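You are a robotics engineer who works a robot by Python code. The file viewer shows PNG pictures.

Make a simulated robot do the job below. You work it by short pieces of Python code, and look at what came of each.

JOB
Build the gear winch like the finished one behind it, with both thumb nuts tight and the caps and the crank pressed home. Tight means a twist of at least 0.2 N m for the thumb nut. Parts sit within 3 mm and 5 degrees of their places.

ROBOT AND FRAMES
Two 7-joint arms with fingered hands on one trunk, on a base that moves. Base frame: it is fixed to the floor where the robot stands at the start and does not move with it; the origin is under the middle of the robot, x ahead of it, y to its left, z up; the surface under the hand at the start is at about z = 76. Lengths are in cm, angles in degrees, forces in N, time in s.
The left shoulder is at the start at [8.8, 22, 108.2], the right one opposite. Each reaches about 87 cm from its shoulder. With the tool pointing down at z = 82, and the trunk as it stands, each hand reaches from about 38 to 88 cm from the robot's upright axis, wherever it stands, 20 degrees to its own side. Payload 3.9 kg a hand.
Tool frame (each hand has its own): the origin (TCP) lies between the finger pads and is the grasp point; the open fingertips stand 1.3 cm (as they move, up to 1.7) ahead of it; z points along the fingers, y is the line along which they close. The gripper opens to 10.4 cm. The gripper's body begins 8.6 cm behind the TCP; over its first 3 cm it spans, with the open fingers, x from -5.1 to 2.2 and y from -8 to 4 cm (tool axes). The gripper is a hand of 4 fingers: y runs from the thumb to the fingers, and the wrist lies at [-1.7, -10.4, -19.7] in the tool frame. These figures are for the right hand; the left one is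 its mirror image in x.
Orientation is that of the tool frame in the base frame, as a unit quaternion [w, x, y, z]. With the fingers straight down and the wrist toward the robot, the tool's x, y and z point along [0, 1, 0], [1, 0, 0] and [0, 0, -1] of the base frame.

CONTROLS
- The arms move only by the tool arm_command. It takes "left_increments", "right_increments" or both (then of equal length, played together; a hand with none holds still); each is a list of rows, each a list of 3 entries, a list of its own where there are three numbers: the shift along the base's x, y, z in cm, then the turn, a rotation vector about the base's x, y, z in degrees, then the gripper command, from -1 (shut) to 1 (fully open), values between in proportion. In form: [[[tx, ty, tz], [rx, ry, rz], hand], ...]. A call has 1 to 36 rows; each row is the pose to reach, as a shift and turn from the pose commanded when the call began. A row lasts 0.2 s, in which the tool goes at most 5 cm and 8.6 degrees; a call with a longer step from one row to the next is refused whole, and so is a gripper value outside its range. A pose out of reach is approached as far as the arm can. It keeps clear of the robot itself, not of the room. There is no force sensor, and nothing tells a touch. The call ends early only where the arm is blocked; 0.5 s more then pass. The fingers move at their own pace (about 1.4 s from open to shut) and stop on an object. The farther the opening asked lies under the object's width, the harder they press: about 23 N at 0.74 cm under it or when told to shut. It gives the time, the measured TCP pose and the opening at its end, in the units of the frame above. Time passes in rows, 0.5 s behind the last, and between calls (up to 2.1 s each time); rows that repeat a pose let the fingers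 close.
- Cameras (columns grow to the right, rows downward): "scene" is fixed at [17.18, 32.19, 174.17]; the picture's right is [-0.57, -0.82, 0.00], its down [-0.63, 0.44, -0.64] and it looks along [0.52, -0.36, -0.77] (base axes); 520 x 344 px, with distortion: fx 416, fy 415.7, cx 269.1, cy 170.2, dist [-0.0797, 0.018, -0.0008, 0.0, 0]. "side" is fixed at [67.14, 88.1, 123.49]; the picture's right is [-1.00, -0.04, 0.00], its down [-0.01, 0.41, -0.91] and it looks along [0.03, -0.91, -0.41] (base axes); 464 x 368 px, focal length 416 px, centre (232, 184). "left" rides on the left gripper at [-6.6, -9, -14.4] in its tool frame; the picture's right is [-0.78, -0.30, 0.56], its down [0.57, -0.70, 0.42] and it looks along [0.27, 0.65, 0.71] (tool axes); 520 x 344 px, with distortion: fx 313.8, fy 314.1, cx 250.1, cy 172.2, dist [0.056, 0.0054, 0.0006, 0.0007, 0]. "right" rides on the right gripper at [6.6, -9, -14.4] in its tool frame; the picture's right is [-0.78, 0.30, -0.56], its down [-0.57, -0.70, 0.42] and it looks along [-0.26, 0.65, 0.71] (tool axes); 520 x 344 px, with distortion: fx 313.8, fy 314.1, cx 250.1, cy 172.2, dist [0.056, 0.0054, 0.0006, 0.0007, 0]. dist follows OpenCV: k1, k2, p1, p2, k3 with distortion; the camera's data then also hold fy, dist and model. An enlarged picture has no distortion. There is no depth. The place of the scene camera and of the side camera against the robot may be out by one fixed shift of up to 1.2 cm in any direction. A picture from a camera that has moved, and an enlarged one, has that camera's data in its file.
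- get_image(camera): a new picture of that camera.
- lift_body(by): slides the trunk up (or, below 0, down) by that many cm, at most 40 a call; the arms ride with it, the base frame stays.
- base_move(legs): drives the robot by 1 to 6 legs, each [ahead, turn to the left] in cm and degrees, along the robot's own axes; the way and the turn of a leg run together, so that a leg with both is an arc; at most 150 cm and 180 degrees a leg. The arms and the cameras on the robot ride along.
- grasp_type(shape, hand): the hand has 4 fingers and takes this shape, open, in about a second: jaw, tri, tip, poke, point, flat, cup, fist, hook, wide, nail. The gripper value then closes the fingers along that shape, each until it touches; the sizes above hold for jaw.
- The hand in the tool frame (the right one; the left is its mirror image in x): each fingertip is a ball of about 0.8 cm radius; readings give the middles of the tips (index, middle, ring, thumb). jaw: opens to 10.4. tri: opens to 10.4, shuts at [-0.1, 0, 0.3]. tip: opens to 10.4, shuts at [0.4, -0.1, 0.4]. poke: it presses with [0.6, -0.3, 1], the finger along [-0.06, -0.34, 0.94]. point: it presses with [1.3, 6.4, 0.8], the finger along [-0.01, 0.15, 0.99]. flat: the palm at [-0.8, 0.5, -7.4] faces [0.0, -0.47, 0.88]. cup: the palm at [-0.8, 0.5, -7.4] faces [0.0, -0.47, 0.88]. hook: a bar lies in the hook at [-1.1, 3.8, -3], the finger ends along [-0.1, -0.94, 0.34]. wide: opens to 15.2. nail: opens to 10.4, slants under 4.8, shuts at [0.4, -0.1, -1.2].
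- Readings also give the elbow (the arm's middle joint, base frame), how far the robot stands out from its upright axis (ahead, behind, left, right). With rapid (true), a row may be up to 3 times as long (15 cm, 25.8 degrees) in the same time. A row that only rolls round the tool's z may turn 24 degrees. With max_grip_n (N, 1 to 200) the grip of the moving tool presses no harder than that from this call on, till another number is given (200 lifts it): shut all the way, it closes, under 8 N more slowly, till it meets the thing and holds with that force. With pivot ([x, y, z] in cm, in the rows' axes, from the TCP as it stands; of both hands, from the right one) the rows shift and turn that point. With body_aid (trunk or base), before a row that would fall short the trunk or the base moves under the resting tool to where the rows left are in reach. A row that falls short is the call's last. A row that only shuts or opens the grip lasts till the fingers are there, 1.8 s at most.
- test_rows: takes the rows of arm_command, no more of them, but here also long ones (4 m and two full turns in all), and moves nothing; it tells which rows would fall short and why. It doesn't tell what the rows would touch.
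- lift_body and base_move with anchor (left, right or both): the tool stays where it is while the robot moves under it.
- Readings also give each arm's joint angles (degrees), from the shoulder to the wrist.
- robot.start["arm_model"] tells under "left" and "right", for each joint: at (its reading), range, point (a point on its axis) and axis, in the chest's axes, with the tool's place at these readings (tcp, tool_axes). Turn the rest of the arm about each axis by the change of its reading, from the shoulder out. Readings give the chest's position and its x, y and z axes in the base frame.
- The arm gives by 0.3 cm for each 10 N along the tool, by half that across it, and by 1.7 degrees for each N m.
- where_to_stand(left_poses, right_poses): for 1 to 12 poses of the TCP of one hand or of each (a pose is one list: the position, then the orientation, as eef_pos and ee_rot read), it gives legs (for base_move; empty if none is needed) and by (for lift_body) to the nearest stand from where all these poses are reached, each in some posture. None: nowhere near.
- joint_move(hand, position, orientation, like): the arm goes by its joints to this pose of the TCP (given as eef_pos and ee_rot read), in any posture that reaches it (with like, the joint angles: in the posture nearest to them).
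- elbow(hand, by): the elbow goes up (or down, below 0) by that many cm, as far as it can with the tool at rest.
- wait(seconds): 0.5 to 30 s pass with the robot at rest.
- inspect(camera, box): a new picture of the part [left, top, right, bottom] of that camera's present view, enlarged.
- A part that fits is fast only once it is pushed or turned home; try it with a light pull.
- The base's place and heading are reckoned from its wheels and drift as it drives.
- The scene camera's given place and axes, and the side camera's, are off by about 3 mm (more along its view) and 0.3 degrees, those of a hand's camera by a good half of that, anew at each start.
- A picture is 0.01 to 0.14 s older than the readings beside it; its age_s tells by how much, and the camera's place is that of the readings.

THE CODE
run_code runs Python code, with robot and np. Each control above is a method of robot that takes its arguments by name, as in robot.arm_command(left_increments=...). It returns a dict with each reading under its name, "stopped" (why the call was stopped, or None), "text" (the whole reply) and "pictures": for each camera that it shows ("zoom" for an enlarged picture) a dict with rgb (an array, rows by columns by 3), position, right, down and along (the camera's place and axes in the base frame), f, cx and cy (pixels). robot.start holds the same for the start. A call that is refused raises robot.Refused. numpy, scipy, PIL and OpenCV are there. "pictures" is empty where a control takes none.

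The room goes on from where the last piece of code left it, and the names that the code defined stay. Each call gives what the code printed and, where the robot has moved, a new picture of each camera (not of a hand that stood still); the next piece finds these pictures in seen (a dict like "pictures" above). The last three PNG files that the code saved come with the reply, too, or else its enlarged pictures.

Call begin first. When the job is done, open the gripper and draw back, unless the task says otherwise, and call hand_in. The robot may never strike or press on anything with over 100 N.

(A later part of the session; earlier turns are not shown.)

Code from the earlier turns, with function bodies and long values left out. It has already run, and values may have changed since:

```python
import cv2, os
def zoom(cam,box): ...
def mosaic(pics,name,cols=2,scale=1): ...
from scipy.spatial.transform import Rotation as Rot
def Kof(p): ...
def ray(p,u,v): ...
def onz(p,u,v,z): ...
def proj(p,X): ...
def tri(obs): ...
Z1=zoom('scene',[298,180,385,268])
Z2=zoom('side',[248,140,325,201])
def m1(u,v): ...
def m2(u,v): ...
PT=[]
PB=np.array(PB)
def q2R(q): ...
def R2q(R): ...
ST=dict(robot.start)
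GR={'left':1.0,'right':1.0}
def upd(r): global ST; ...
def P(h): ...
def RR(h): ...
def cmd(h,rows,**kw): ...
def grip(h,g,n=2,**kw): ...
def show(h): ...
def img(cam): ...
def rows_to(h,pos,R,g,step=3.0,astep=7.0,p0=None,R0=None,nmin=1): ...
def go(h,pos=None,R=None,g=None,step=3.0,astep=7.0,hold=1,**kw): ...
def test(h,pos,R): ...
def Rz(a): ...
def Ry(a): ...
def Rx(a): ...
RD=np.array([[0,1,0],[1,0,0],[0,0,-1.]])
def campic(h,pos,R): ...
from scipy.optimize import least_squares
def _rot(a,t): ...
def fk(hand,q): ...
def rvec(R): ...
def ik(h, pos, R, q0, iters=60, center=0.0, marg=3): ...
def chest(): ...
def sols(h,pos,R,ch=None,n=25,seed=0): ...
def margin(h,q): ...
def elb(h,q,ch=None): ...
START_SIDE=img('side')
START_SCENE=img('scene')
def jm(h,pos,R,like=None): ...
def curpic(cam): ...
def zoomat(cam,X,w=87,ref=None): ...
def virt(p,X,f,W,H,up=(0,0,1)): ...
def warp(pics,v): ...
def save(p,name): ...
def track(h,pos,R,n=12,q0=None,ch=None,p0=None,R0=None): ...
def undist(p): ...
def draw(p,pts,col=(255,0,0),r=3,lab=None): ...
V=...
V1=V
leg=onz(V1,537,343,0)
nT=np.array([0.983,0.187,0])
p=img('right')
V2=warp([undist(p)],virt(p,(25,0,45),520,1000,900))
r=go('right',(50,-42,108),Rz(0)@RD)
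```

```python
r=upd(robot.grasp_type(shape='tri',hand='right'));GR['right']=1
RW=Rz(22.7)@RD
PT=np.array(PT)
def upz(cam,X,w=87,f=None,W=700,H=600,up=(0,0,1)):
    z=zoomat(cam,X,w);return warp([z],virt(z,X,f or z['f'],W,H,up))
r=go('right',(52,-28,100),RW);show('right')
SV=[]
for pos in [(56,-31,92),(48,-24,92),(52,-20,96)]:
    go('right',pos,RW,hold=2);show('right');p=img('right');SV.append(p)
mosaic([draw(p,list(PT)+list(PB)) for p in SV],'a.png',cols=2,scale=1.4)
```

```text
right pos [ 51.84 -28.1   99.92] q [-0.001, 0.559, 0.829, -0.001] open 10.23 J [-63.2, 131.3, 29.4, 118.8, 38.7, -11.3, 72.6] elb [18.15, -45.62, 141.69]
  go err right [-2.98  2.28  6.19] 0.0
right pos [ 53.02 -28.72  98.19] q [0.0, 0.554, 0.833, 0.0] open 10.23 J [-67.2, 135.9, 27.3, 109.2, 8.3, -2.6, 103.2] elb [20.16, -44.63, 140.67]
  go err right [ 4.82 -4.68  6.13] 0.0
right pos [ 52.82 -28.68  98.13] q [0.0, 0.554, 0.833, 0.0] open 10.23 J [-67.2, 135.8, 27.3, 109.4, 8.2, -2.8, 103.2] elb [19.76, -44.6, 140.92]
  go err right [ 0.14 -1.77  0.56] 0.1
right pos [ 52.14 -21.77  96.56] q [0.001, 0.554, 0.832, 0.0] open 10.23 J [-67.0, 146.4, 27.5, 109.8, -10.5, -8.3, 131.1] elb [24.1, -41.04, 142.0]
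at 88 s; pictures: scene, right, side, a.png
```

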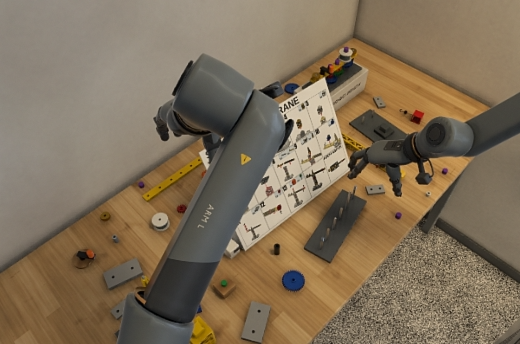

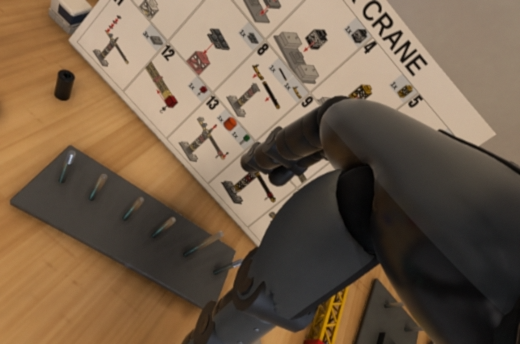

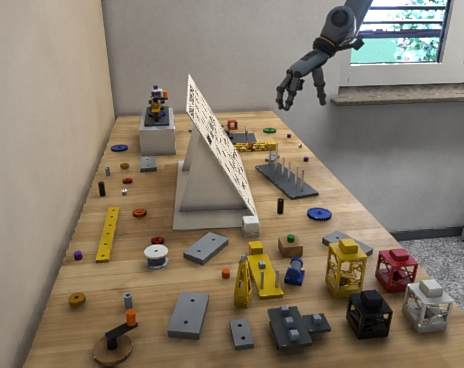

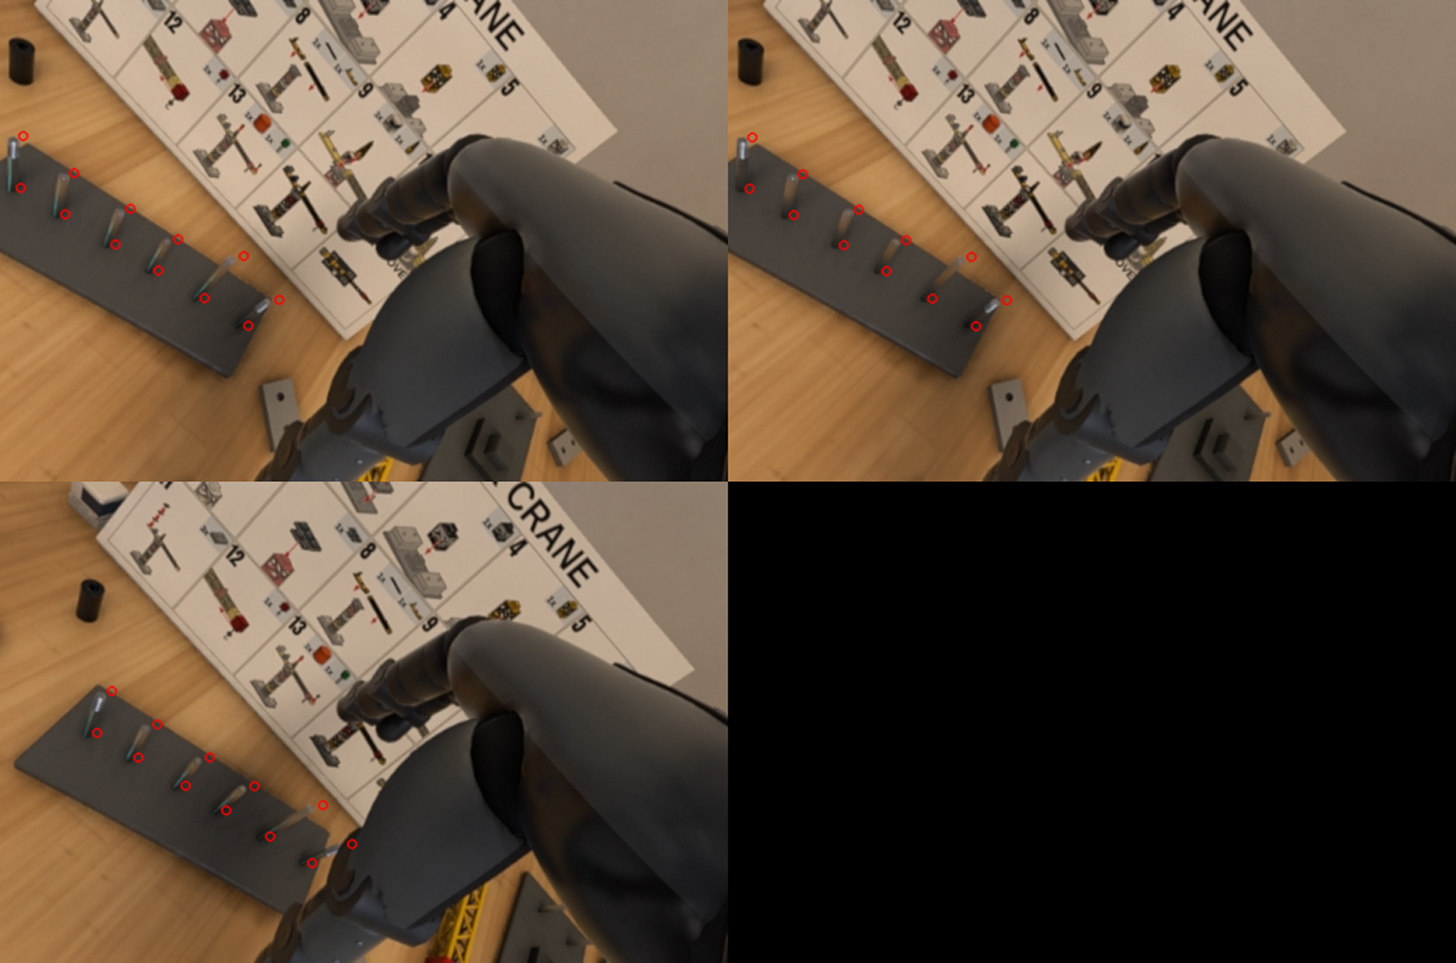

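```python
class Short(Exception): pass
def go(h,pos=None,R=None,g=None,step=3.0,astep=7.0,hold=1,tol=1.0,**kw):
    pos=P(h) if pos is None else np.array(pos,float);R=RR(h) if R is None else R;g=GR[h] if g is None else g
    while True:
        rows=rows_to(h,pos,R,g,step,astep)
        last=len(rows)+hold<=36
        rows=rows+[rows[-1]]*hold if last else rows[:30]
        r=cmd(h,rows,**kw)
        if r.get('stopped') or last: break
    e=np.linalg.norm(P(h)-pos);ea=np.degrees(Rot.from_matrix(RR(h)@R.T).magnitude())
    if e>tol or ea>3 or r.get('stopped'):
        show(h);raise Short(f'{h} short {P(h)-pos} {ea:.1f}')
    return r
def best(h,pos,R,like,center=8):
    c,Rc=chest();q,e=ik(h,Rc.T@(np.array(pos)-c),Rc.T@R,like,center=center);return q,e
go('right',(52,-28,106),RW)
pos=(52,-28,102)
for q in sols('right',pos,RW): print('   ',q.round(0),round(margin('right',q)),elb('right',q))
for q in sols('right',(56,-16,81),RW): print(' low  ',q.round(0),round(margin('right',q)),elb('right',q))
q,e=best('right',pos,RW,[10,40,-30,115,30,-70,30]);print(q,e)
jm('right',pos,RW,q);show('right')
for pos in [(56,-31,92),(48,-24,92),(52,-20,96)]:
    go('right',pos,RW,hold=2);show('right')
print(ST['chest position'])
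```

```text
[ 10.  83. -25. 128.  59. -48.  28.] 16 [ 12.42 -50.58 125.45]
    [  3.  49.  -5. 126.  48. -75.  10.] 18 [ 11.37 -43.7  110.2 ]
    [ 10.   9.   9. 123.  24. -98. -17.] 17 [ 15.08 -26.86 101.69]
    [   5.   39.   11.  109. -128.   81.  165.] 7 [ 12.51 -40.8  107.59]
    [  5.  71. -15. 127.  56. -58.  21.] 17 [ 11.56 -49.2  119.42]
    [  6.  24.   3. 124.  35. -91.  -6.] 20 [ 13.1  -33.94 103.37]
 low   [  9.  28. -32.  95.  20. -52.  13.] 49 [ 14.47 -33.95 103.7 ]
 low   [  56.   58. -102.   95.    9.  -25.   87.] 45 [ 28.28 -41.89 121.9 ]
 low   [  62.   56.  -95.   84. -132.   22. -130.] 32 [ 30.36 -40.49 124.04]
 low   [  5.  11. -18.  94.  14. -57.  -3.] 34 [ 12.53 -26.92 101.13]
 low   [  4.  -1.  -8.  93.   9. -61. -15.] 22 [ 12.16 -21.23 100.69]
 low   [ 15.  39. -44.  96.  22. -46.  27.] 48 [ 16.89 -38.19 106.94]
 low   [   5.   10.    0.   86. -154.   57.  153.] 10 [ 12.95 -27.26 101.26]
[  3.01  60.86 -10.04 126.46  52.64 -66.15  16.16] 0.0015646872159041669
right pos [ 52.   -27.99 102.03] q [0.0, 0.552, 0.834, 0.0] open 10.23 J [3.6, 61.7, -10.7, 126.2, 53.2, -65.6, 16.4] elb [11.22, -47.67, 115.6]
right pos [ 55.83 -31.02  91.9 ] q [0.0, 0.556, 0.831, -0.001] open 10.23 J [6.7, 55.0, -19.9, 108.5, 49.2, -54.3, 7.3] elb [12.89, -45.47, 112.24]
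right pos [ 48.28 -24.    92.11] q [0.0, 0.556, 0.831, 0.0] open 10.23 J [-4.7, 52.9, -21.8, 126.1, 33.4, -57.9, 20.0] elb [7.49, -44.69, 110.71]
right pos [ 51.68 -19.94  96.25] q [0.0, 0.552, 0.834, 0.0] open 10.23 J [7.2, 49.4, -25.7, 124.5, 34.2, -66.2, 23.3] elb [12.97, -43.17, 109.99]
[0.07, 0.11, 129.17]
at 97 s; pictures: scene, right, side
```

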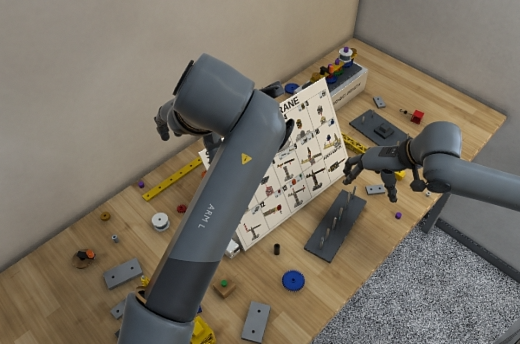

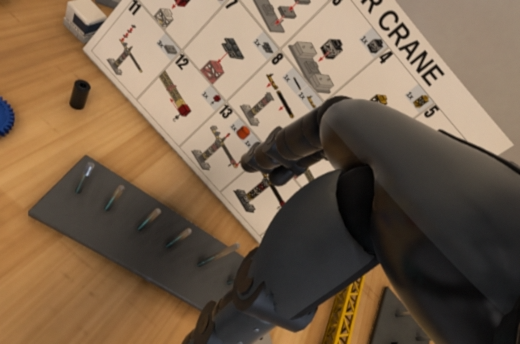

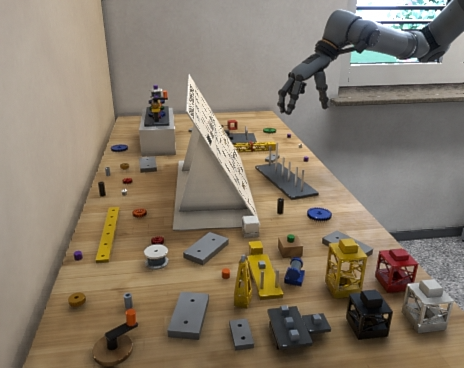

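```python
SV=[]
for pos in [(58,-22,91),(50,-22,91),(53,-14,91)]:
    go('right',pos,RW,hold=2);show('right')
    SV.append([zoomat('right',X,170) for X in ([53.8,-10.6,81],[56.3,-17,81])])
mosaic([draw(z,list(PT)+list(PB)) for s in SV for z in s],'a.png',cols=2,scale=1.3)
```

```text
right pos [ 58.18 -22.11  90.74] q [-0.001, 0.556, 0.831, -0.001] open 10.23 J [15.1, 44.9, -29.4, 105.7, 36.9, -58.1, 16.2] elb [16.98, -41.04, 109.57]
right pos [ 49.99 -22.08  91.04] q [0.001, 0.552, 0.834, 0.001] open 10.23 J [0.2, 49.8, -26.1, 121.8, 31.3, -58.0, 20.5] elb [9.94, -43.64, 109.65]
right pos [ 53.16 -13.77  90.71] q [0.001, 0.556, 0.831, 0.0] open 10.23 J [11.4, 38.4, -35.9, 115.0, 22.1, -64.2, 26.7] elb [15.17, -38.53, 106.63]
at 101 s; pictures: scene, right, side, a.png
```

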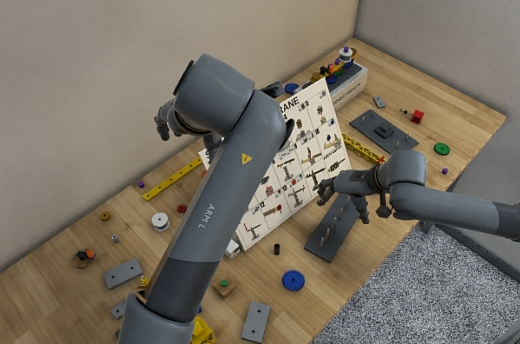

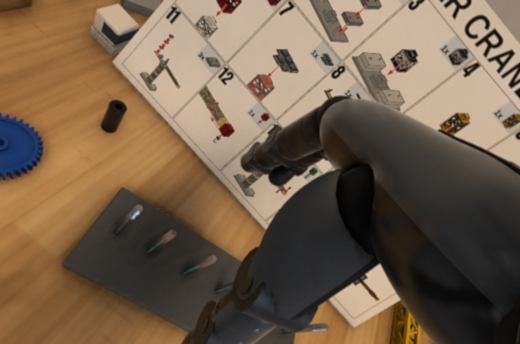

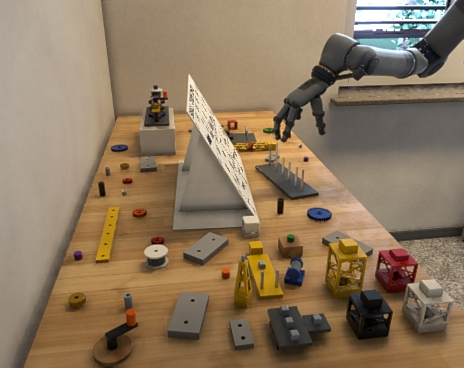

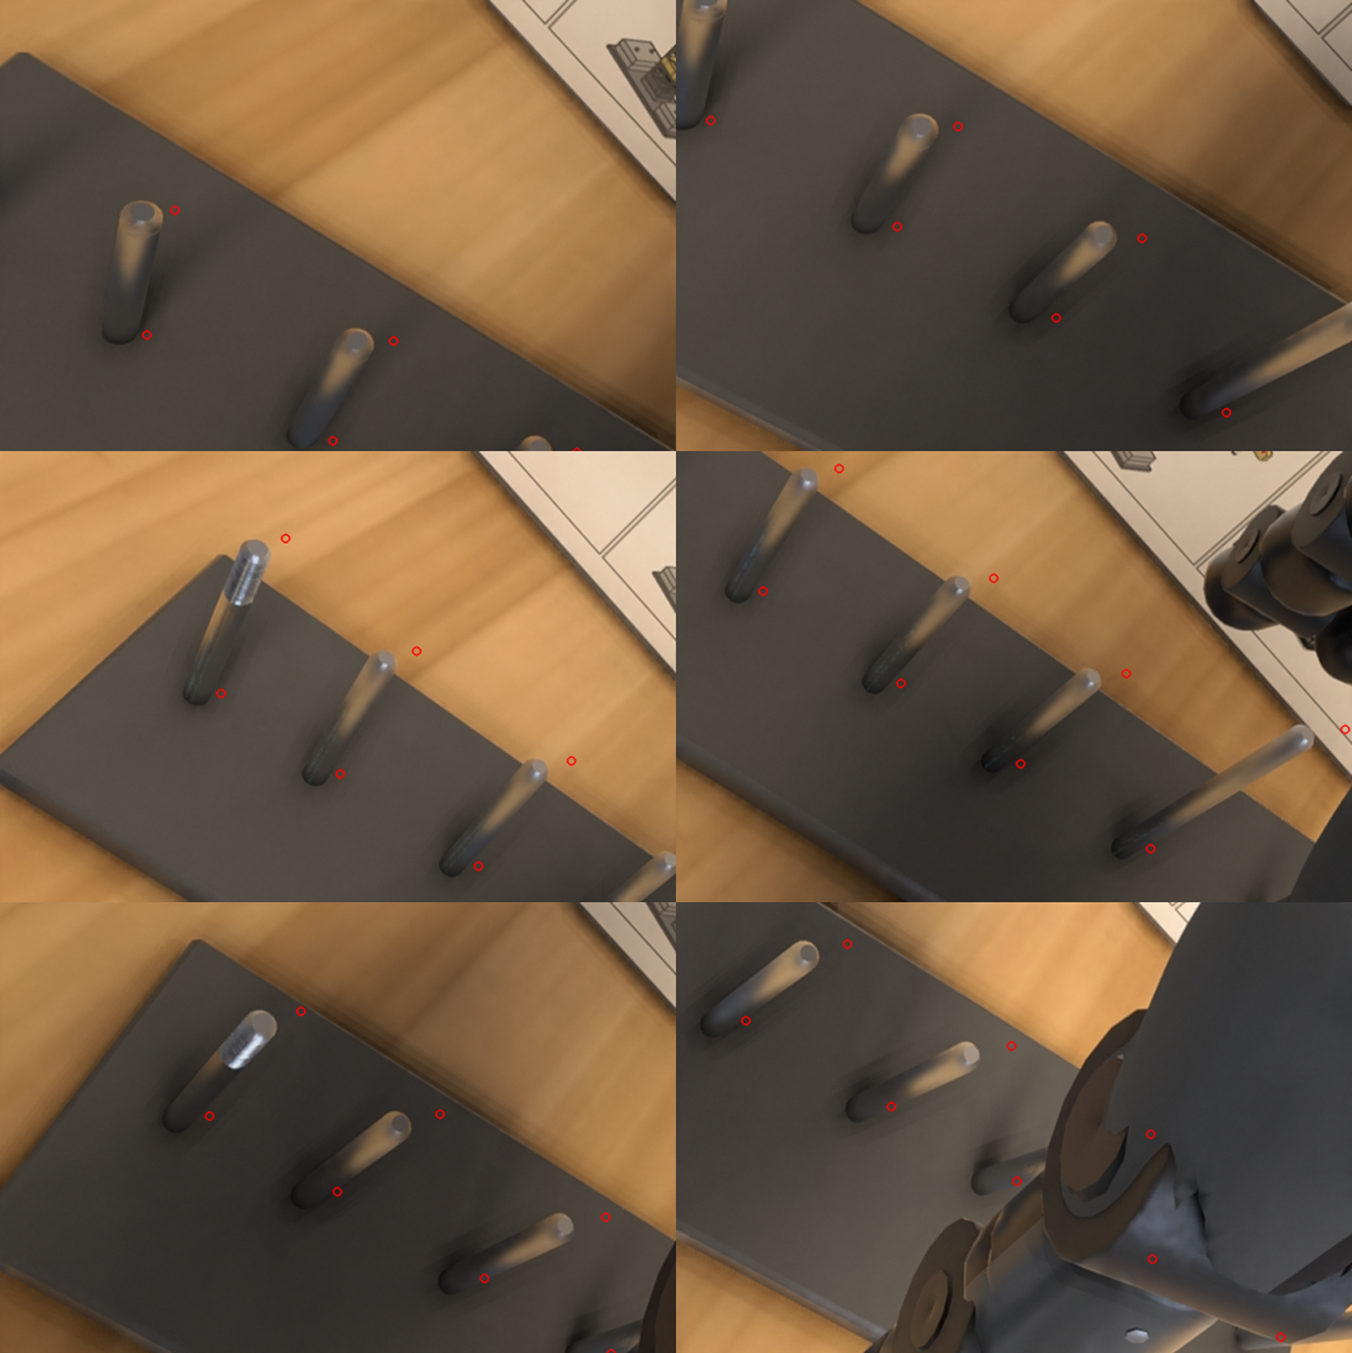

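```python
def mm(u,v,s=1.3):
    u=(u+.5)/s-.5;v=(v+.5)/s-.5;c=int(u//520);r=int(v//347);return SV[r][c],u-520*c,v-347*r
obs={0:[(142,213),(255,550),(262,1023)],1:[(357,341),(385,660),(399,1123),(808,478),(807,953)],2:[(922,127),(538,769),(565,1224),(960,585),(971,1053)],3:[(1103,234),(1091,679)]}
for k,o in obs.items():
    X,e=tri([mm(*a) for a in o]);print(k,X,e,X-PT[k])
for k,o in {0:[(120,329),(197,692),(178,1117)],1:[(316,772),(307,1196),(714,1023),(739,589)],2:[(866,219),(453,864),(453,1280),(876,681),(860,1108)]}.items():
    X,e=tri([mm(*a) for a in o]);print('b',k,X,e,X-PB[k])
# small steps: readings against picture
h='right';X0=tri([mm(*a) for a in obs[1]])[0]
z0=zoomat(h,X0,87);box=None
u,v=proj(curpic(h),X0);box=[round(u-43),round(v-29),round(u+44),round(v+29)]
z0=zoom(h,box);g0=cv2.cvtColor(z0['rgb'],cv2.COLOR_RGB2GRAY);u0,v0=proj(z0,X0).round().astype(int);T=g0[v0-30:v0+30,u0-30:u0+30]
def loc(z):
    g=cv2.cvtColor(z['rgb'],cv2.COLOR_RGB2GRAY);m=cv2.matchTemplate(g,T,cv2.TM_CCOEFF_NORMED);_,_,_,(x,y)=cv2.minMaxLoc(m);return x+30,y+30
p0=P(h);c=np.zeros(3)
for d in [(0.1,0,0)]*3+[(-0.1,0,0)]*4+[(0,0.1,0)]*3+[(0,-0.1,0)]*4+[(0,0,0)]*2:
    cmd(h,[[d,[0,0,0],1]]*2);c+=d;z=zoom(h,box);u,v=loc(z)
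    true=onz(z0,u0,v0,X0[2])-onz(z0,u,v,X0[2])
    print(c,'read',P(h)-p0,'img',true[:2],'pin est',onz(z,u,v,X0[2])[:2],ST['right_ee_rot'])
```

```text
0 [54.44 -8.36 80.04] [1.82, 1.47, 0.48] [ 1.52  0.35 -4.  ]
1 [ 55.32 -11.66  80.58] [2.83, 1.09, 0.47, 1.07, 0.47] [ 1.16  0.01 -2.95]
2 [ 55.34 -14.9   82.81] [0.12, 0.02, 0.06, 0.01, 0.07] [-0.33  0.35 -0.7 ]
3 [ 56.97 -18.12  82.45] [0.05, 0.05] [-0.07  0.45 -1.04]
b 0 [54.44 -8.34 73.6 ] [1.78, 1.43, 0.52] [ 1.54  0.47 -4.4 ]
b 1 [ 53.64 -11.41  77.88] [0.06, 0.06, 0.08, 0.07] [-0.49  0.32 -0.08]
b 2 [ 55.25 -14.91  77.66] [0.12, 0.03, 0.08, 0.04, 0.09] [-0.38  0.41 -0.3 ]
[0.1 0.  0. ] read [0.19 0.01 0.09] img [ 0.04 -0.07] pin est [ 55.51 -11.5 ] [0.0, 0.556, 0.831, 0.0]
[0.2 0.  0. ] read [0.21 0.03 0.1 ] img [ 0.11 -0.06] pin est [ 55.47 -11.49] [0.001, 0.556, 0.831, 0.0]
[0.3 0.  0. ] read [0.18 0.   0.12] img [ 0.19 -0.1 ] pin est [ 55.32 -11.47] [0.0, 0.556, 0.831, 0.0]
[0.2 0.  0. ] read [ 0.25 -0.03  0.12] img [ 0.27 -0.12] pin est [ 55.35 -11.52] [0.0, 0.556, 0.831, 0.0]
[0.1 0.  0. ] read [-0.02 -0.13  0.1 ] img [ 0.14 -0.13] pin est [ 55.29 -11.58] [0.001, 0.556, 0.831, 0.0]
[0. 0. 0.] read [-0.15 -0.24  0.14] img [ 0.06 -0.16] pin est [ 55.4  -11.45] [0.001, 0.556, 0.831, 0.0]
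[-0.1  0.   0. ] read [-0.26 -0.16  0.01] img [-0.13 -0.14] pin est [ 55.36 -11.43] [0.001, 0.556, 0.831, 0.0]
[-0.1  0.1  0. ] read [-0.21 -0.02  0.31] img [-0.07 -0.06] pin est [ 55.36 -11.4 ] [0.001, 0.556, 0.831, 0.0]
[-0.1  0.2  0. ] read [-0.17  0.21  0.21] img [-0.14  0.1 ] pin est [ 55.35 -11.43] [0.001, 0.556, 0.831, 0.0]
[-0.1  0.3  0. ] read [-0.23  0.36  0.18] img [-0.13  0.24] pin est [ 55.34 -11.4 ] [0.001, 0.556, 0.831, 0.0]
[-0.1  0.2  0. ] read [-0.14  0.19  0.22] img [-0.1   0.14] pin est [ 55.41 -11.49] [0.0, 0.556, 0.831, 0.0]
[-0.1  0.1  0. ] read [-0.11 -0.06  0.24] img [-0.08  0.  ] pin est [ 55.46 -11.45] [0.0, 0.556, 0.831, 0.0]
[-0.1  0.   0. ] read [-0.25  0.02  0.14] img [-0.07 -0.09] pin est [ 55.43 -11.43] [0.001, 0.556, 0.831, 0.0]
[-0.1 -0.1  0. ] read [-0.21 -0.14  0.26] img [-0.05 -0.18] pin est [ 55.32 -11.61] [0.001, 0.556, 0.831, 0.0]
[-0.1 -0.1  0. ] read [-0.22 -0.15  0.25] img [-0.06 -0.28] pin est [ 55.31 -11.53] [0.001, 0.556, 0.831, 0.0]
[-0.1 -0.1  0. ] read [-0.22 -0.15  0.26] img [-0.06 -0.28] pin est [ 55.32 -11.52] [0.001, 0.556, 0.831, 0.0]
at 109 s; pictures: scene, side, 147_zoom.png, 149_zoom.png, 151_zoom.png
```

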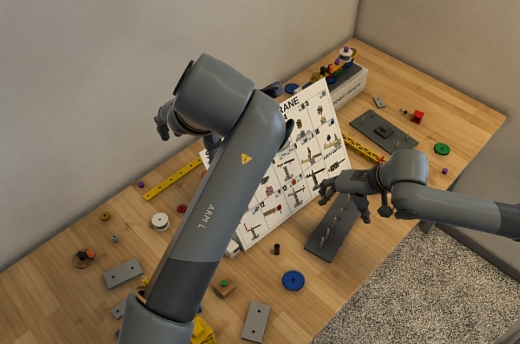

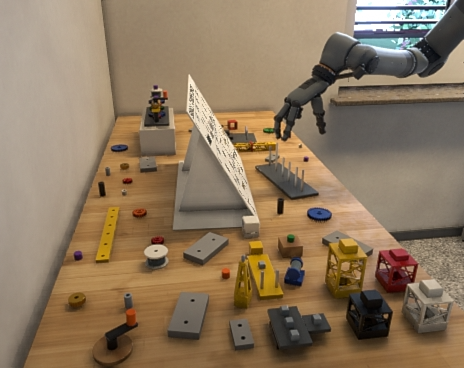

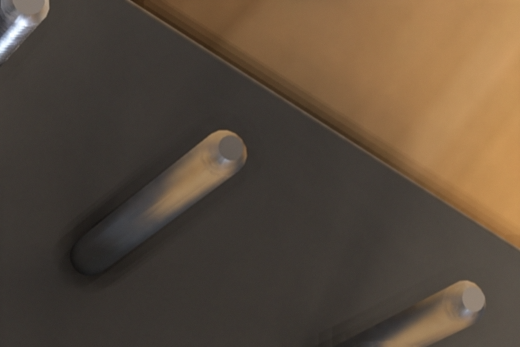

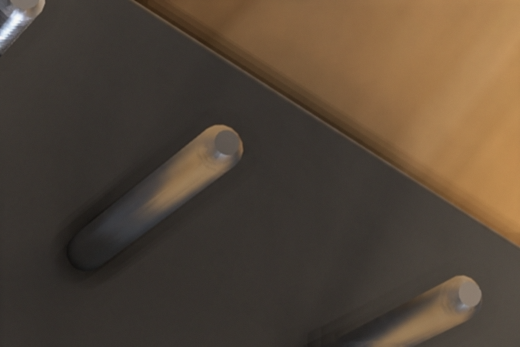

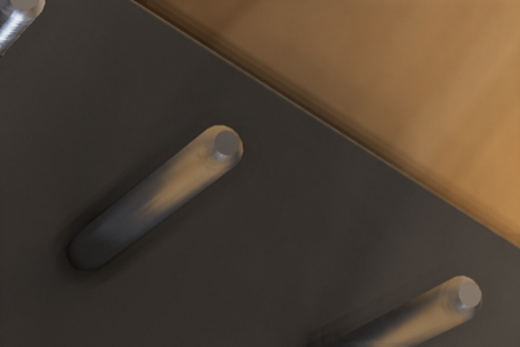

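```python
CMD={h:(P(h),RR(h)) for h in('left','right')}
def sync(h): CMD[h]=(P(h),RR(h))
def C(h): return CMD[h][0].copy()
def CR(h): return CMD[h][1].copy()
def cmd(h,rows,**kw):
    rows=[[[float(x) for x in a],[float(x) for x in b],float(g)] for a,b,g in rows]
    r=upd(robot.arm_command(**{h+'_increments':rows},**kw));GR[h]=rows[-1][2]
    p,R=CMD[h];CMD[h]=(p+np.array(rows[-1][0]),Rot.from_rotvec(rows[-1][1],degrees=True).as_matrix()@R)
    if r.get('stopped'): sync(h)
    return r
def go(h,pos=None,R=None,g=None,step=3.0,astep=7.0,hold=1,tol=0.9,**kw):
    pos=C(h) if pos is None else np.array(pos,float);R=CR(h) if R is None else R;g=GR[h] if g is None else g
    while True:
        rows=rows_to(h,pos,R,g,step,astep,p0=C(h),R0=CR(h))
        last=len(rows)+hold<=36
        rows=rows+[rows[-1]]*hold if last else rows[:30]
        r=cmd(h,rows,**kw)
        if r.get('stopped') or last: break
    e=np.linalg.norm(P(h)-pos);ea=np.degrees(Rot.from_matrix(RR(h)@R.T).magnitude())
    if e>tol or ea>3 or r.get('stopped'):
        show(h);print(r['text'][:300] if r.get('stopped') else '');sync(h);raise Short(f'{h} short {P(h)-pos} {ea:.1f}')
    return r
def mv(h,d,**kw): return go(h,C(h)+np.array(d,float),**kw)
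def jm(h,pos,R,like=None):
    kw={} if like is None else dict(like=[float(x) for x in like])
    r=upd(robot.joint_move(hand=h,position=[float(x) for x in pos],orientation=R2q(R),**kw));CMD[h]=(np.array(pos,float),R.copy())
    if r.get('stopped') or np.linalg.norm(P(h)-pos)>0.9: sync(h);raise Short('jm')
    return r
def shape(h,s):
    r=upd(robot.grasp_type(shape=s,hand=h));GR[h]=1.0;return r
def g_of(w): return float(np.clip(w/5.2-1,-1,1))
# ---- edge model fitting
from scipy.ndimage import map_coordinates,gaussian_filter
def frame(ax):
    ax=np.array(ax,float);ax/=np.linalg.norm(ax);a=np.cross([0,1,0],ax);a/=np.linalg.norm(a);return a,np.cross(ax,a),ax
def circ(cam,c,r,part='all',ax=(0,0,1),n=36):
    _,_,w=frame(ax);d=cam-c;d=d-w*(d@w);d/=np.linalg.norm(d);e=np.cross(w,d)
    a={'all':np.linspace(0,2*np.pi,n,endpoint=False),'near':np.linspace(-1.45,1.45,n//2),'far':np.pi+np.linspace(-1.45,1.45,n//2)}[part]
    return c+r*(np.outer(np.cos(a),d)+np.outer(np.sin(a),e)),np.outer(-np.sin(a),d)+np.outer(np.cos(a),e)
def sil(cam,c,r,z0,z1,ax=(0,0,1),n=12):
    _,_,w=frame(ax);d=cam-c;d=d-w*(d@w);L=np.linalg.norm(d);d/=L;e=np.cross(w,d);ca=r/L;sa=np.sqrt(1-ca*ca)
    zz=np.outer(np.linspace(z0,z1,n),w)
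    return np.vstack([c+r*(ca*d+s*sa*e)+zz for s in(1,-1)]),np.tile(w,(2*n,1))
def seg(a,b,n=20):
    a=np.array(a,float);b=np.array(b,float);return a+np.outer(np.linspace(0.03,0.97,n),b-a),np.tile((b-a)/np.linalg.norm(b-a),(n,1))
def cat(L): return np.vstack([l[0] for l in L]),np.vstack([l[1] for l in L])
def pj(p,X):
    X=X-p['position'];z=X@p['along']
    return np.stack([p['cx']+p['f']*(X@p['right'])/z,p['cy']+p.get('fy',p['f'])*(X@p['down'])/z],1)
def grads(p,s):
    k=('_g',s)
    if k not in p:
        I=np.sqrt(p['rgb'].astype(np.float32)/255+0.02);I=cv2.GaussianBlur(I,(0,0),s)
        p[k]=(cv2.Sobel(I,cv2.CV_32F,1,0,ksize=3)/8,cv2.Sobel(I,cv2.CV_32F,0,1,ksize=3)/8)
    return p[k]
def samp(G,uv):
    return cv2.remap(G,uv[...,0].astype(np.float32),uv[...,1].astype(np.float32),cv2.INTER_LINEAR,borderValue=0)
def normals(p,X,T):
    uv=pj(p,X);t=pj(p,X+T*0.01)-uv;t/=np.linalg.norm(t,axis=1,keepdims=True)+1e-12
    return uv,np.stack([-t[:,1],t[:,0]],1)
def estr(p,uv,nn,s):
    gx,gy=grads(p,s);a=samp(gx,uv);b=samp(gy,uv)
    gn=np.linalg.norm(a*nn[...,0:1]+b*nn[...,1:2],axis=-1);gt=np.linalg.norm(-a*nn[...,1:2]+b*nn[...,0:1],axis=-1)
    return np.maximum(gn-0.7*gt,0)
def fit(pics,model,x0,rngs=(10,6,4,3,3),prior=None,s=1.2,thr=0.004):
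    x=np.array(x0,float);x00=x.copy()
    for R_ in rngs:
        data=[]
        for p in pics:
            X,T=model(x,p);uv,nn=normals(p,X,T);o=np.arange(-R_,R_+.01,0.25)
            E=estr(p,uv[:,None]+o[None,:,None]*nn[:,None],nn[:,None],s)
            pk=(E[:,1:-1]>=E[:,:-2])&(E[:,1:-1]>E[:,2:]);Ew=np.where(pk,np.minimum(E[:,1:-1],0.03)+0.05*E[:,1:-1],0)*np.exp(-0.5*(o[1:-1]/(0.8*R_))**2);k=Ew.argmax(1)+1;e=E[np.arange(len(k)),k]
            H,W=p['rgb'].shape[:2];ok=(Ew.max(1)>0)&(e>thr)&(uv[:,0]>4)&(uv[:,0]<W-5)&(uv[:,1]>4)&(uv[:,1]<H-5)
            data.append((p,uv+o[k][:,None]*nn,nn,ok*np.sqrt(np.minimum(e/0.015,1))))
        def res(x):
            r=[((pj(p,model(x,p)[0])-t)*nn).sum(1)*w for p,t,nn,w in data]
            if prior is not None: r.append((x-x00)/np.array(prior)*1.0)
            return np.concatenate(r)
        x=least_squares(res,x,loss='cauchy',f_scale=max(0.7,R_/4),diff_step=None,x_scale=0.1,max_nfev=15).x
    q=[]
    for p,t,nn,w in data:
        r=((pj(p,model(x,p)[0])-t)*nn).sum(1);q.append(int(((np.abs(r)<1.2)&(w>0)).sum()))
    return x,q
def search(p,model,x,rad,cap=0.02,s=1.5,st=1.5):
    X,T=model(x,p);uv,nn=normals(p,X,T);o=np.arange(-rad,rad+.1,st);D=np.stack(np.meshgrid(o,o),-1).reshape(-1,2)
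    sc_=np.minimum(estr(p,uv[None]+D[:,None],nn[None],s),cap).mean(1);k=sc_.argmax();return D[k],sc_[k]
def over(p,X,col=(255,0,255)):
    im=np.ascontiguousarray(p['rgb']).copy()
    for u,v in pj(p,np.atleast_2d(X)):
        if 0<=u<im.shape[1] and 0<=v<im.shape[0]: cv2.circle(im,(int(round(u*16)),int(round(v*16))),8,col,-1,cv2.LINE_AA,4)
    q={k:v for k,v in p.items() if isinstance(k,str)};q['rgb']=im;return q
SS=np.array([0,3.15,7.05,10.65,14.85,19.1]);HH=np.array([6.0,5.5,5.5,5.5,8.4,6.0]);PL=[-1.7,20.8,-3.9,3.9]
def bframe(b):
    u=np.array([np.sin(np.radians(b[3])),-np.cos(np.radians(b[3])),0]);return np.array(b[:3]),u,np.array([-u[1],u[0],0])
def basemodel(b,cam,SS,HH,PL,pins=range(6),low=0.3):
    o,u,v=bframe(b);L=[];Z=np.array([0,0,1.])
    for k in pins:
        c=o+u*SS[k];L+=[sil(cam,c,0.3,low,HH[k]-0.3,n=14),circ(cam,c+Z*HH[k],0.165,n=14)]
        if low<0.5:L.append(circ(cam,c,0.3,'near',n=12))
    if PL is not None:
        L+=[seg(o+u*PL[0]+v*PL[3],o+u*PL[1]+v*PL[3],50)]
    return cat(L)
# fixed cameras first
def mfix(x,p): return basemodel(x[:4],p['position'],np.r_[0,x[4:9]],HH,None)
xf,q=fit([Z1,Z2],mfix,np.r_[52.9,-8.8,77.97,22.7,SS[1:]],rngs=(4,3,2,2));print(xf,q)
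SS=np.r_[0,xf[4:9]];BF=xf[:4]
flat=[z for s in SV for z in s]
for i,s in enumerate(SV):
    x,q=fit(s,lambda x,p:basemodel(x,p['position'],SS,HH,None),BF+[-.38,.38,-.5,0],prior=[1,1,1,.2]);print(x,q)
    for z in s: z['fit']=x
mosaic([over(z,basemodel(z['fit'],z['position'],SS,HH,PL)[0]) for z in flat[1:5]],'a.png',cols=2,scale=1.5)
```

```text
[52.88 -8.71 78.07 22.69  3.21  7.09 10.69 14.88 19.08] [203, 212]
[52.77 -8.22 77.13 22.68] [70, 107]
[52.8  -8.29 77.17 22.49] [112, 134]
[52.6  -8.41 77.21 22.52] [124, 104]
at 109 s; pictures: a.png
```

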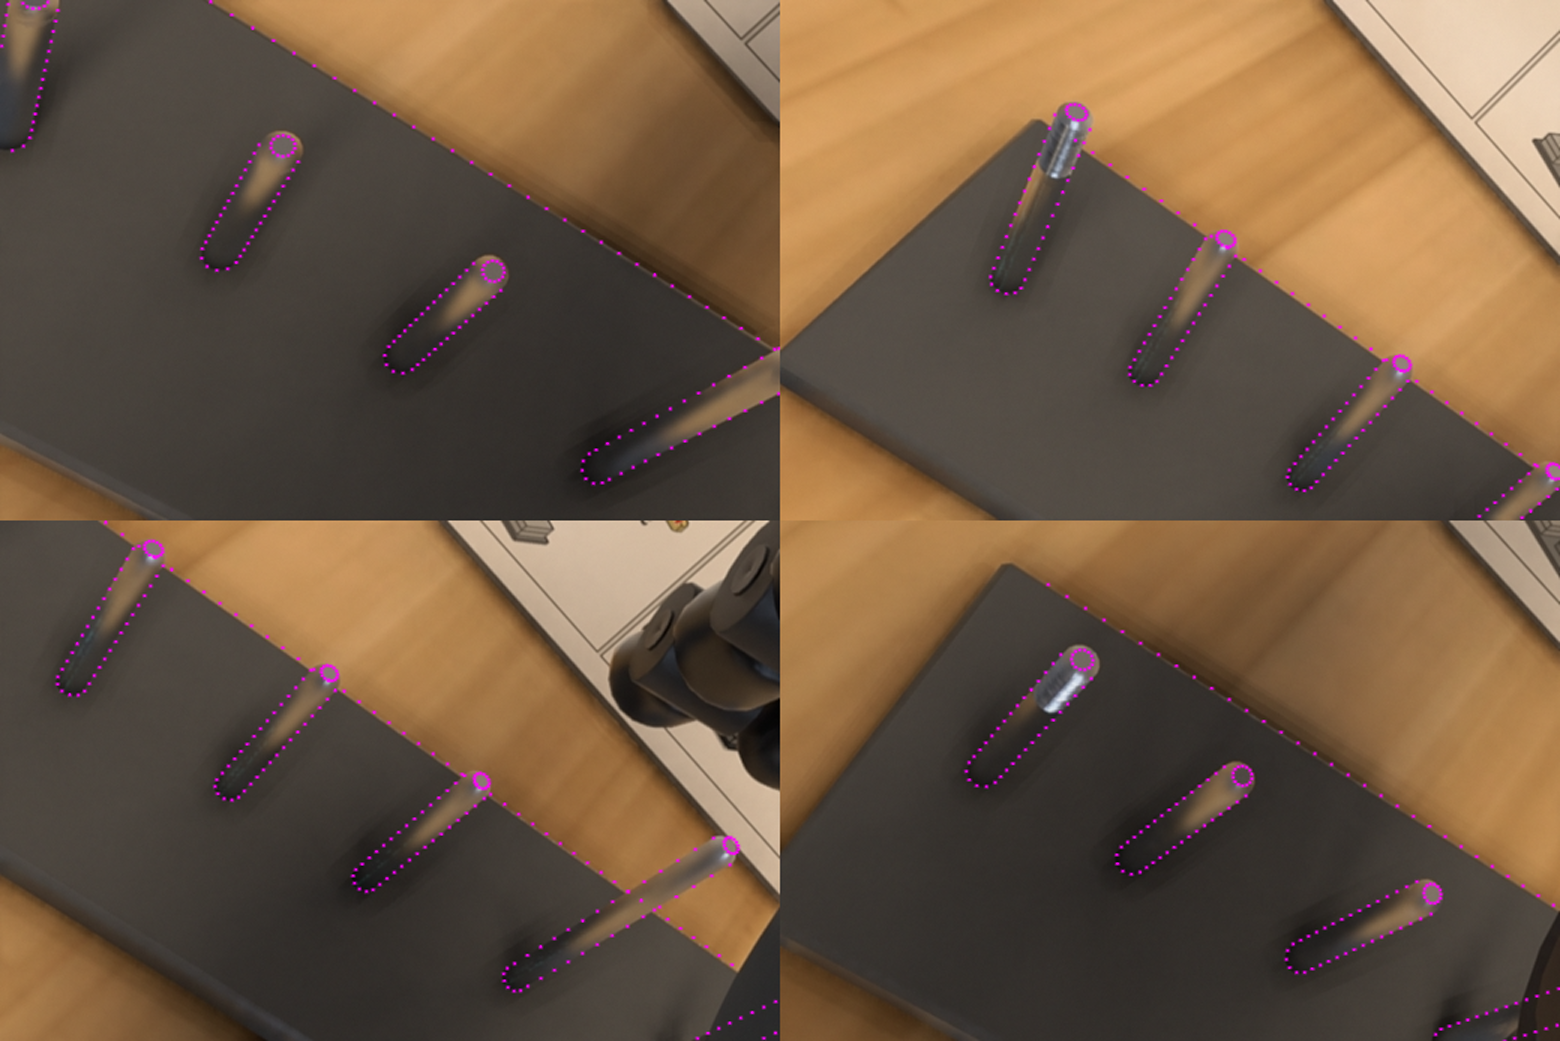

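```python
SS=np.array([0,3.2,7.1,10.7,14.9,19.1]);B=np.array([52.72,-8.31,77.17,22.58]);SH=np.array([-0.16,0.40,-0.90])
def fx(p):
    q=dict(p);q['position']=np.array(p['position'])+SH;return q
_zoom0=zoom
def zoom(cam,box):
    p=_zoom0(cam,box);return fx(p) if cam in('scene','side') else p
START_SCENE=fx(START_SCENE);START_SIDE=fx(START_SIDE);sc=START_SCENE;sd=START_SIDE
for n,(a,b) in dict(bl=((240,257),(258,220)),tl=((199,152),(187,104)),tr=((324,78),(189,74))).items(): print(n,tri([(sc,*a),(sd,*b)]))
print('br',onz(sc,351,168,76.3),'foot',onz(sd,174,227,76.3),onz(sd,178,160,76.3),onz(sd,243,227,76.3))
go('right',(52,-8,92),RW,g=g_of(3.5))
zs=[zoomat('right',[58.6,1.2,78],87),zoomat('right',[50,2.5,77],150),zoomat('side',[58.6,1.2,78],60),zoomat('side',[50,2.5,77],60),zoomat('scene',[58.6,1.2,78],60),zoomat('scene',[50,2.5,77],60)]
mosaic(zs,'a.png',cols=2,scale=1.3)
```

```text
bl (array([63.39,  9.83, 78.02]), [1.03, 1.03])
tl (array([ 78.24,   9.73, 103.49]), [0.36, 0.36])
tr (array([ 83.5 , -31.56, 102.37]), [0.11, 0.11])
br [ 69.31 -33.93  76.3 ] foot [82.64  9.42 76.3 ] [ 88.12 -31.51  76.3 ] [67.47  8.86 76.3 ]
at 111 s; pictures: scene, right, side, a.png
```

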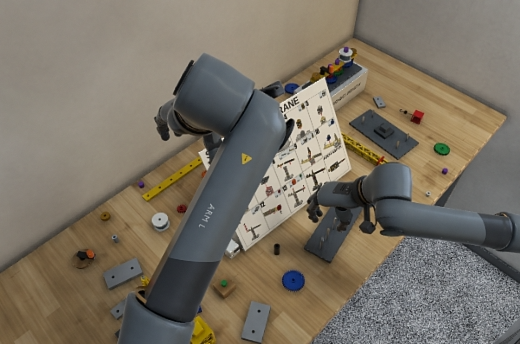

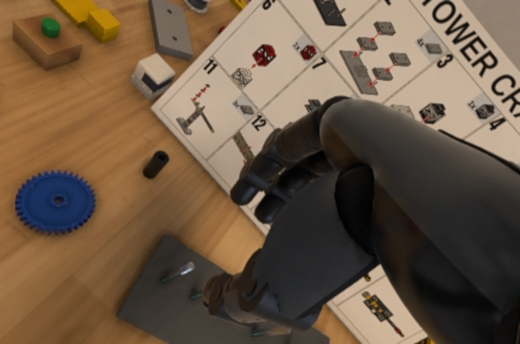

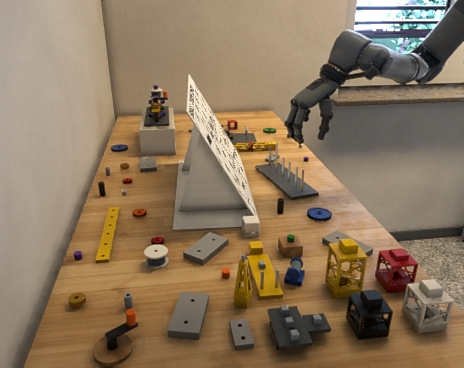

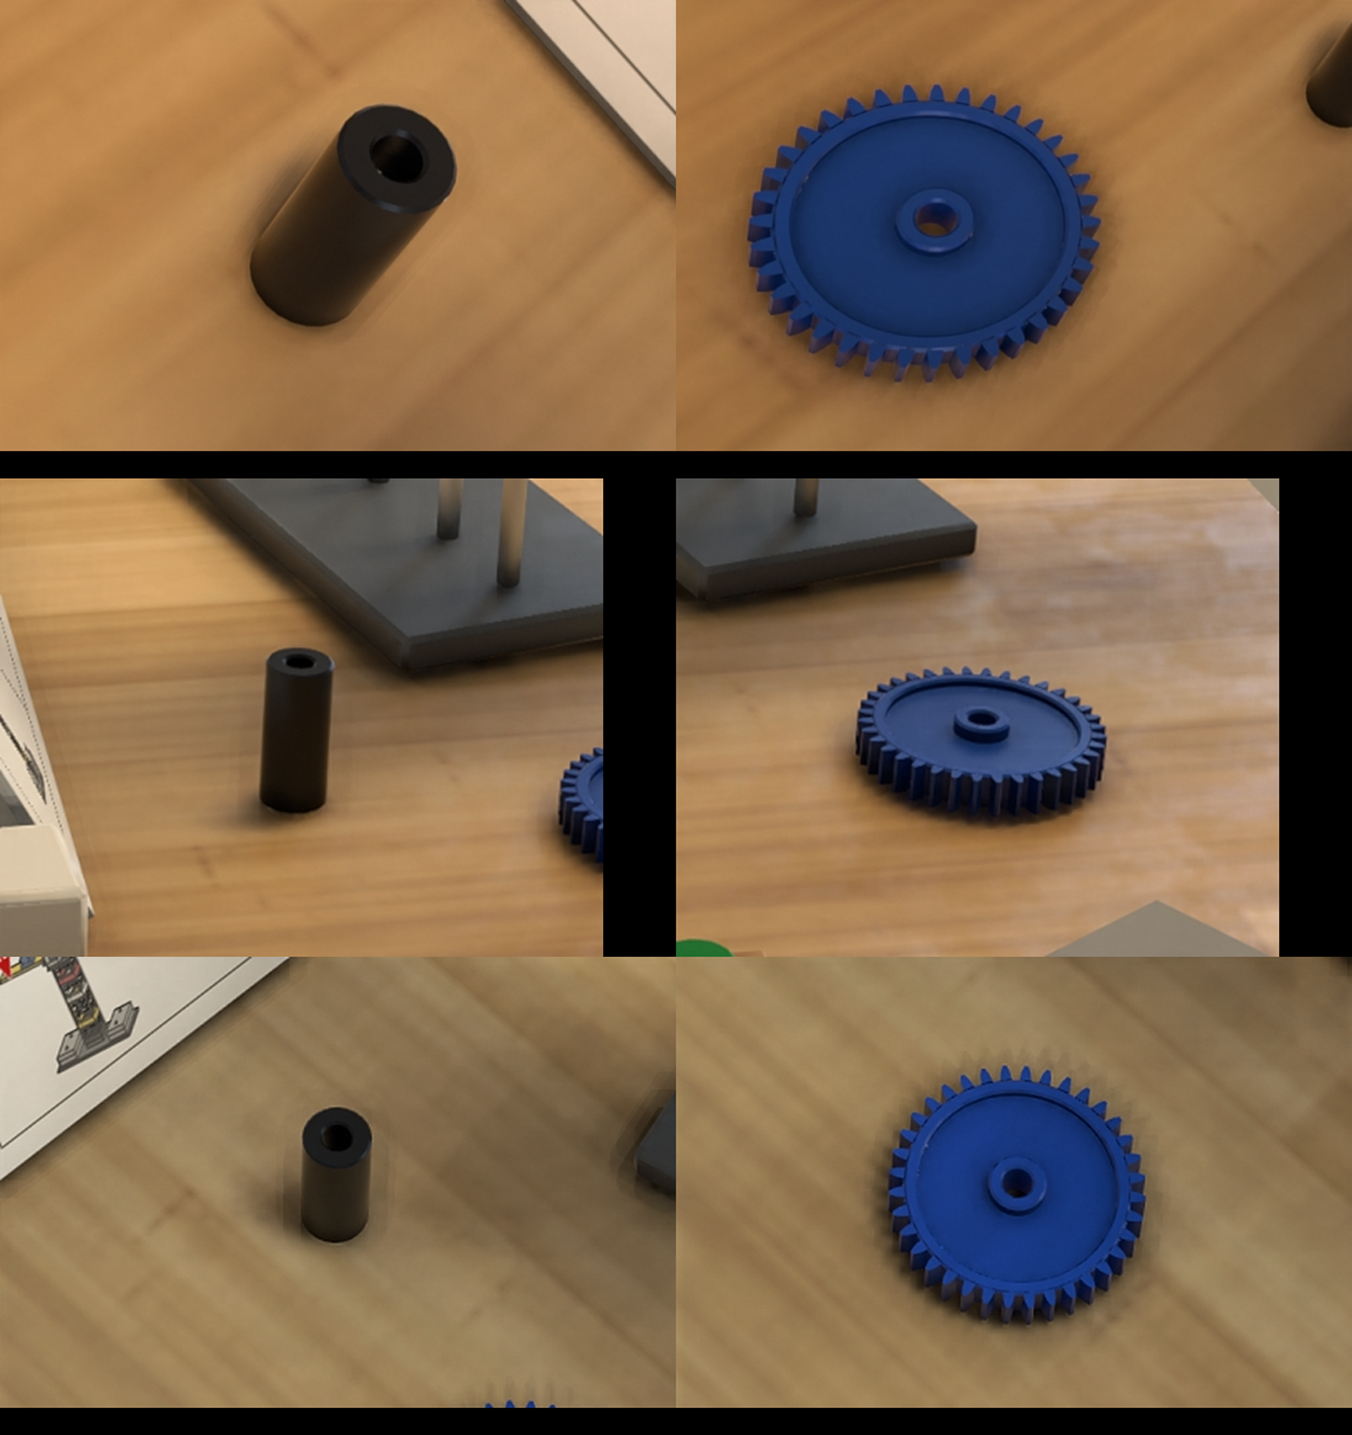

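```python
Zv=np.array([0,0,1.])
def tube(cam,c,r,h,rh=0.35,ax=Zv):
    c=np.array(c,float);ax=np.array(ax,float)/np.linalg.norm(ax)
    L=[sil(cam,c,r,0.08,h-0.08,ax),circ(cam,c,r-0.01,'near',ax),circ(cam,c+ax*(h-0.02),r-0.01,'far',ax),circ(cam,c+ax*(h-0.03),r-0.01,'near',ax,n=20)]
    if rh: L.append(circ(cam,c+ax*h,rh,'all',ax,n=20))
    return cat(L)
def locate(p,model,x,rad=30,prior=None,rngs=(5,4,3,2),cap=0.02):
    # x[:2] is found at the height given inside the model
    x=np.array(x,float);d,s_=search(p,model,x,rad,cap);X=model(x,p)[0].mean(0);u,v=pj(p,X[None])[0]
    x[:2]+=(onz(p,u+d[0],v+d[1],X[2])-X)[:2]
    return fit([p],model,x,rngs=rngs,prior=prior)
for p in (zs[0],zs[2],zs[4]):
    print(locate(p,lambda x,p:tube(p['position'],[x[0],x[1],76.0],0.8,3.6),[58.6,1.2],40))
x,q=fit([zs[2],zs[4]],lambda x,p:tube(p['position'],x[:3],x[3],x[4],x[5]),[58.7,0.6,76,.8,3.6,.35],rngs=(8,6,4,3,2));print(x,q)
def m3(k,u,v): return zs[k],(u-(676 if k%2 else 0)+.5)/1.3-.5,(v-478.4*(k//2)+.5)/1.3-.5
print('tube top',tri([m3(0,397,157),m3(2,300,661),m3(4,337,1136)]),tri([m3(2,300,661),m3(4,337,1136)]))
print('hub top',tri([m3(1,937,217),m3(3,982,717),m3(5,1017,1182)]),tri([m3(3,982,717),m3(5,1017,1182)]))
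print('tooth top/bot',onz(*m3(3,1003,783),76.9),onz(*m3(3,1003,815),76.0))
```

```text
(array([58.63,  1.28]), [58])
(array([58.8 ,  1.49]), [61])
(array([58.83,  1.23]), [77])
[58.75  0.7  75.92  0.77  3.75  0.23] [37, 32]
tube top (array([58.8 ,  1.26, 79.51]), [0.1, 0.02, 0.11]) (array([58.84,  1.19, 79.49]), [0.06, 0.06])
hub top (array([49.87,  2.57, 77.08]), [0.07, 0.04, 0.1]) (array([49.9 ,  2.52, 77.05]), [0.06, 0.06])
tooth top/bot [49.82  5.48 76.9 ] [49.72  5.35 76.  ]
at 111 s; pictures: none, as the robot has not moved
```

```python
TZ=76.0;h='right'
Xp=np.array([58.77,1.27,TZ])
def tcp_for(h,X,R,off):
    off=np.array(off,float)*([1,1,1] if h=='right' else [-1,1,1]);return np.array(X,float)-R@off
tg=tcp_for(h,Xp+[0,0,1.8],RW,[-0.12,0.14,0.38])
go(h,tg+[0,0,7],RW,g=g_of(3.0));go(h,tg,step=1.5,hold=2);show(h);print(ST['right_fingertips'])
z1=zoomat(h,Xp+[0,0,1.8],130);z2=zoomat('side',Xp+[0,0,4],77)
x,q=locate(z1,lambda x,p:tube(p['position'],[x[0],x[1],76.0],0.8,3.55),Xp[:2],20);print(x,q,RR(h).T@(np.r_[x,TZ+1.8]-P(h)))
mosaic([over(z1,tube(z1['position'],np.r_[x,TZ],.8,3.55)[0]),z2],'a.png',scale=1.4)
```

```text
right pos [58.52  1.21 78.04] q [0.0, 0.552, 0.834, 0.001] open 3.06 J [26.1, 12.3, -50.7, 72.4, 7.4, -47.7, 35.6] elb [22.27, -25.06, 104.15]
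[[0.89, 2.3, 0.35], [-1.09, 2.29, 0.44], [-3.03, -0.7, -5.43], [-0.05, -2.39, 0.24]]
[58.85  1.47] [66] [0.11 0.41 0.24]
at 114 s; pictures: scene, right, side, a.png
```

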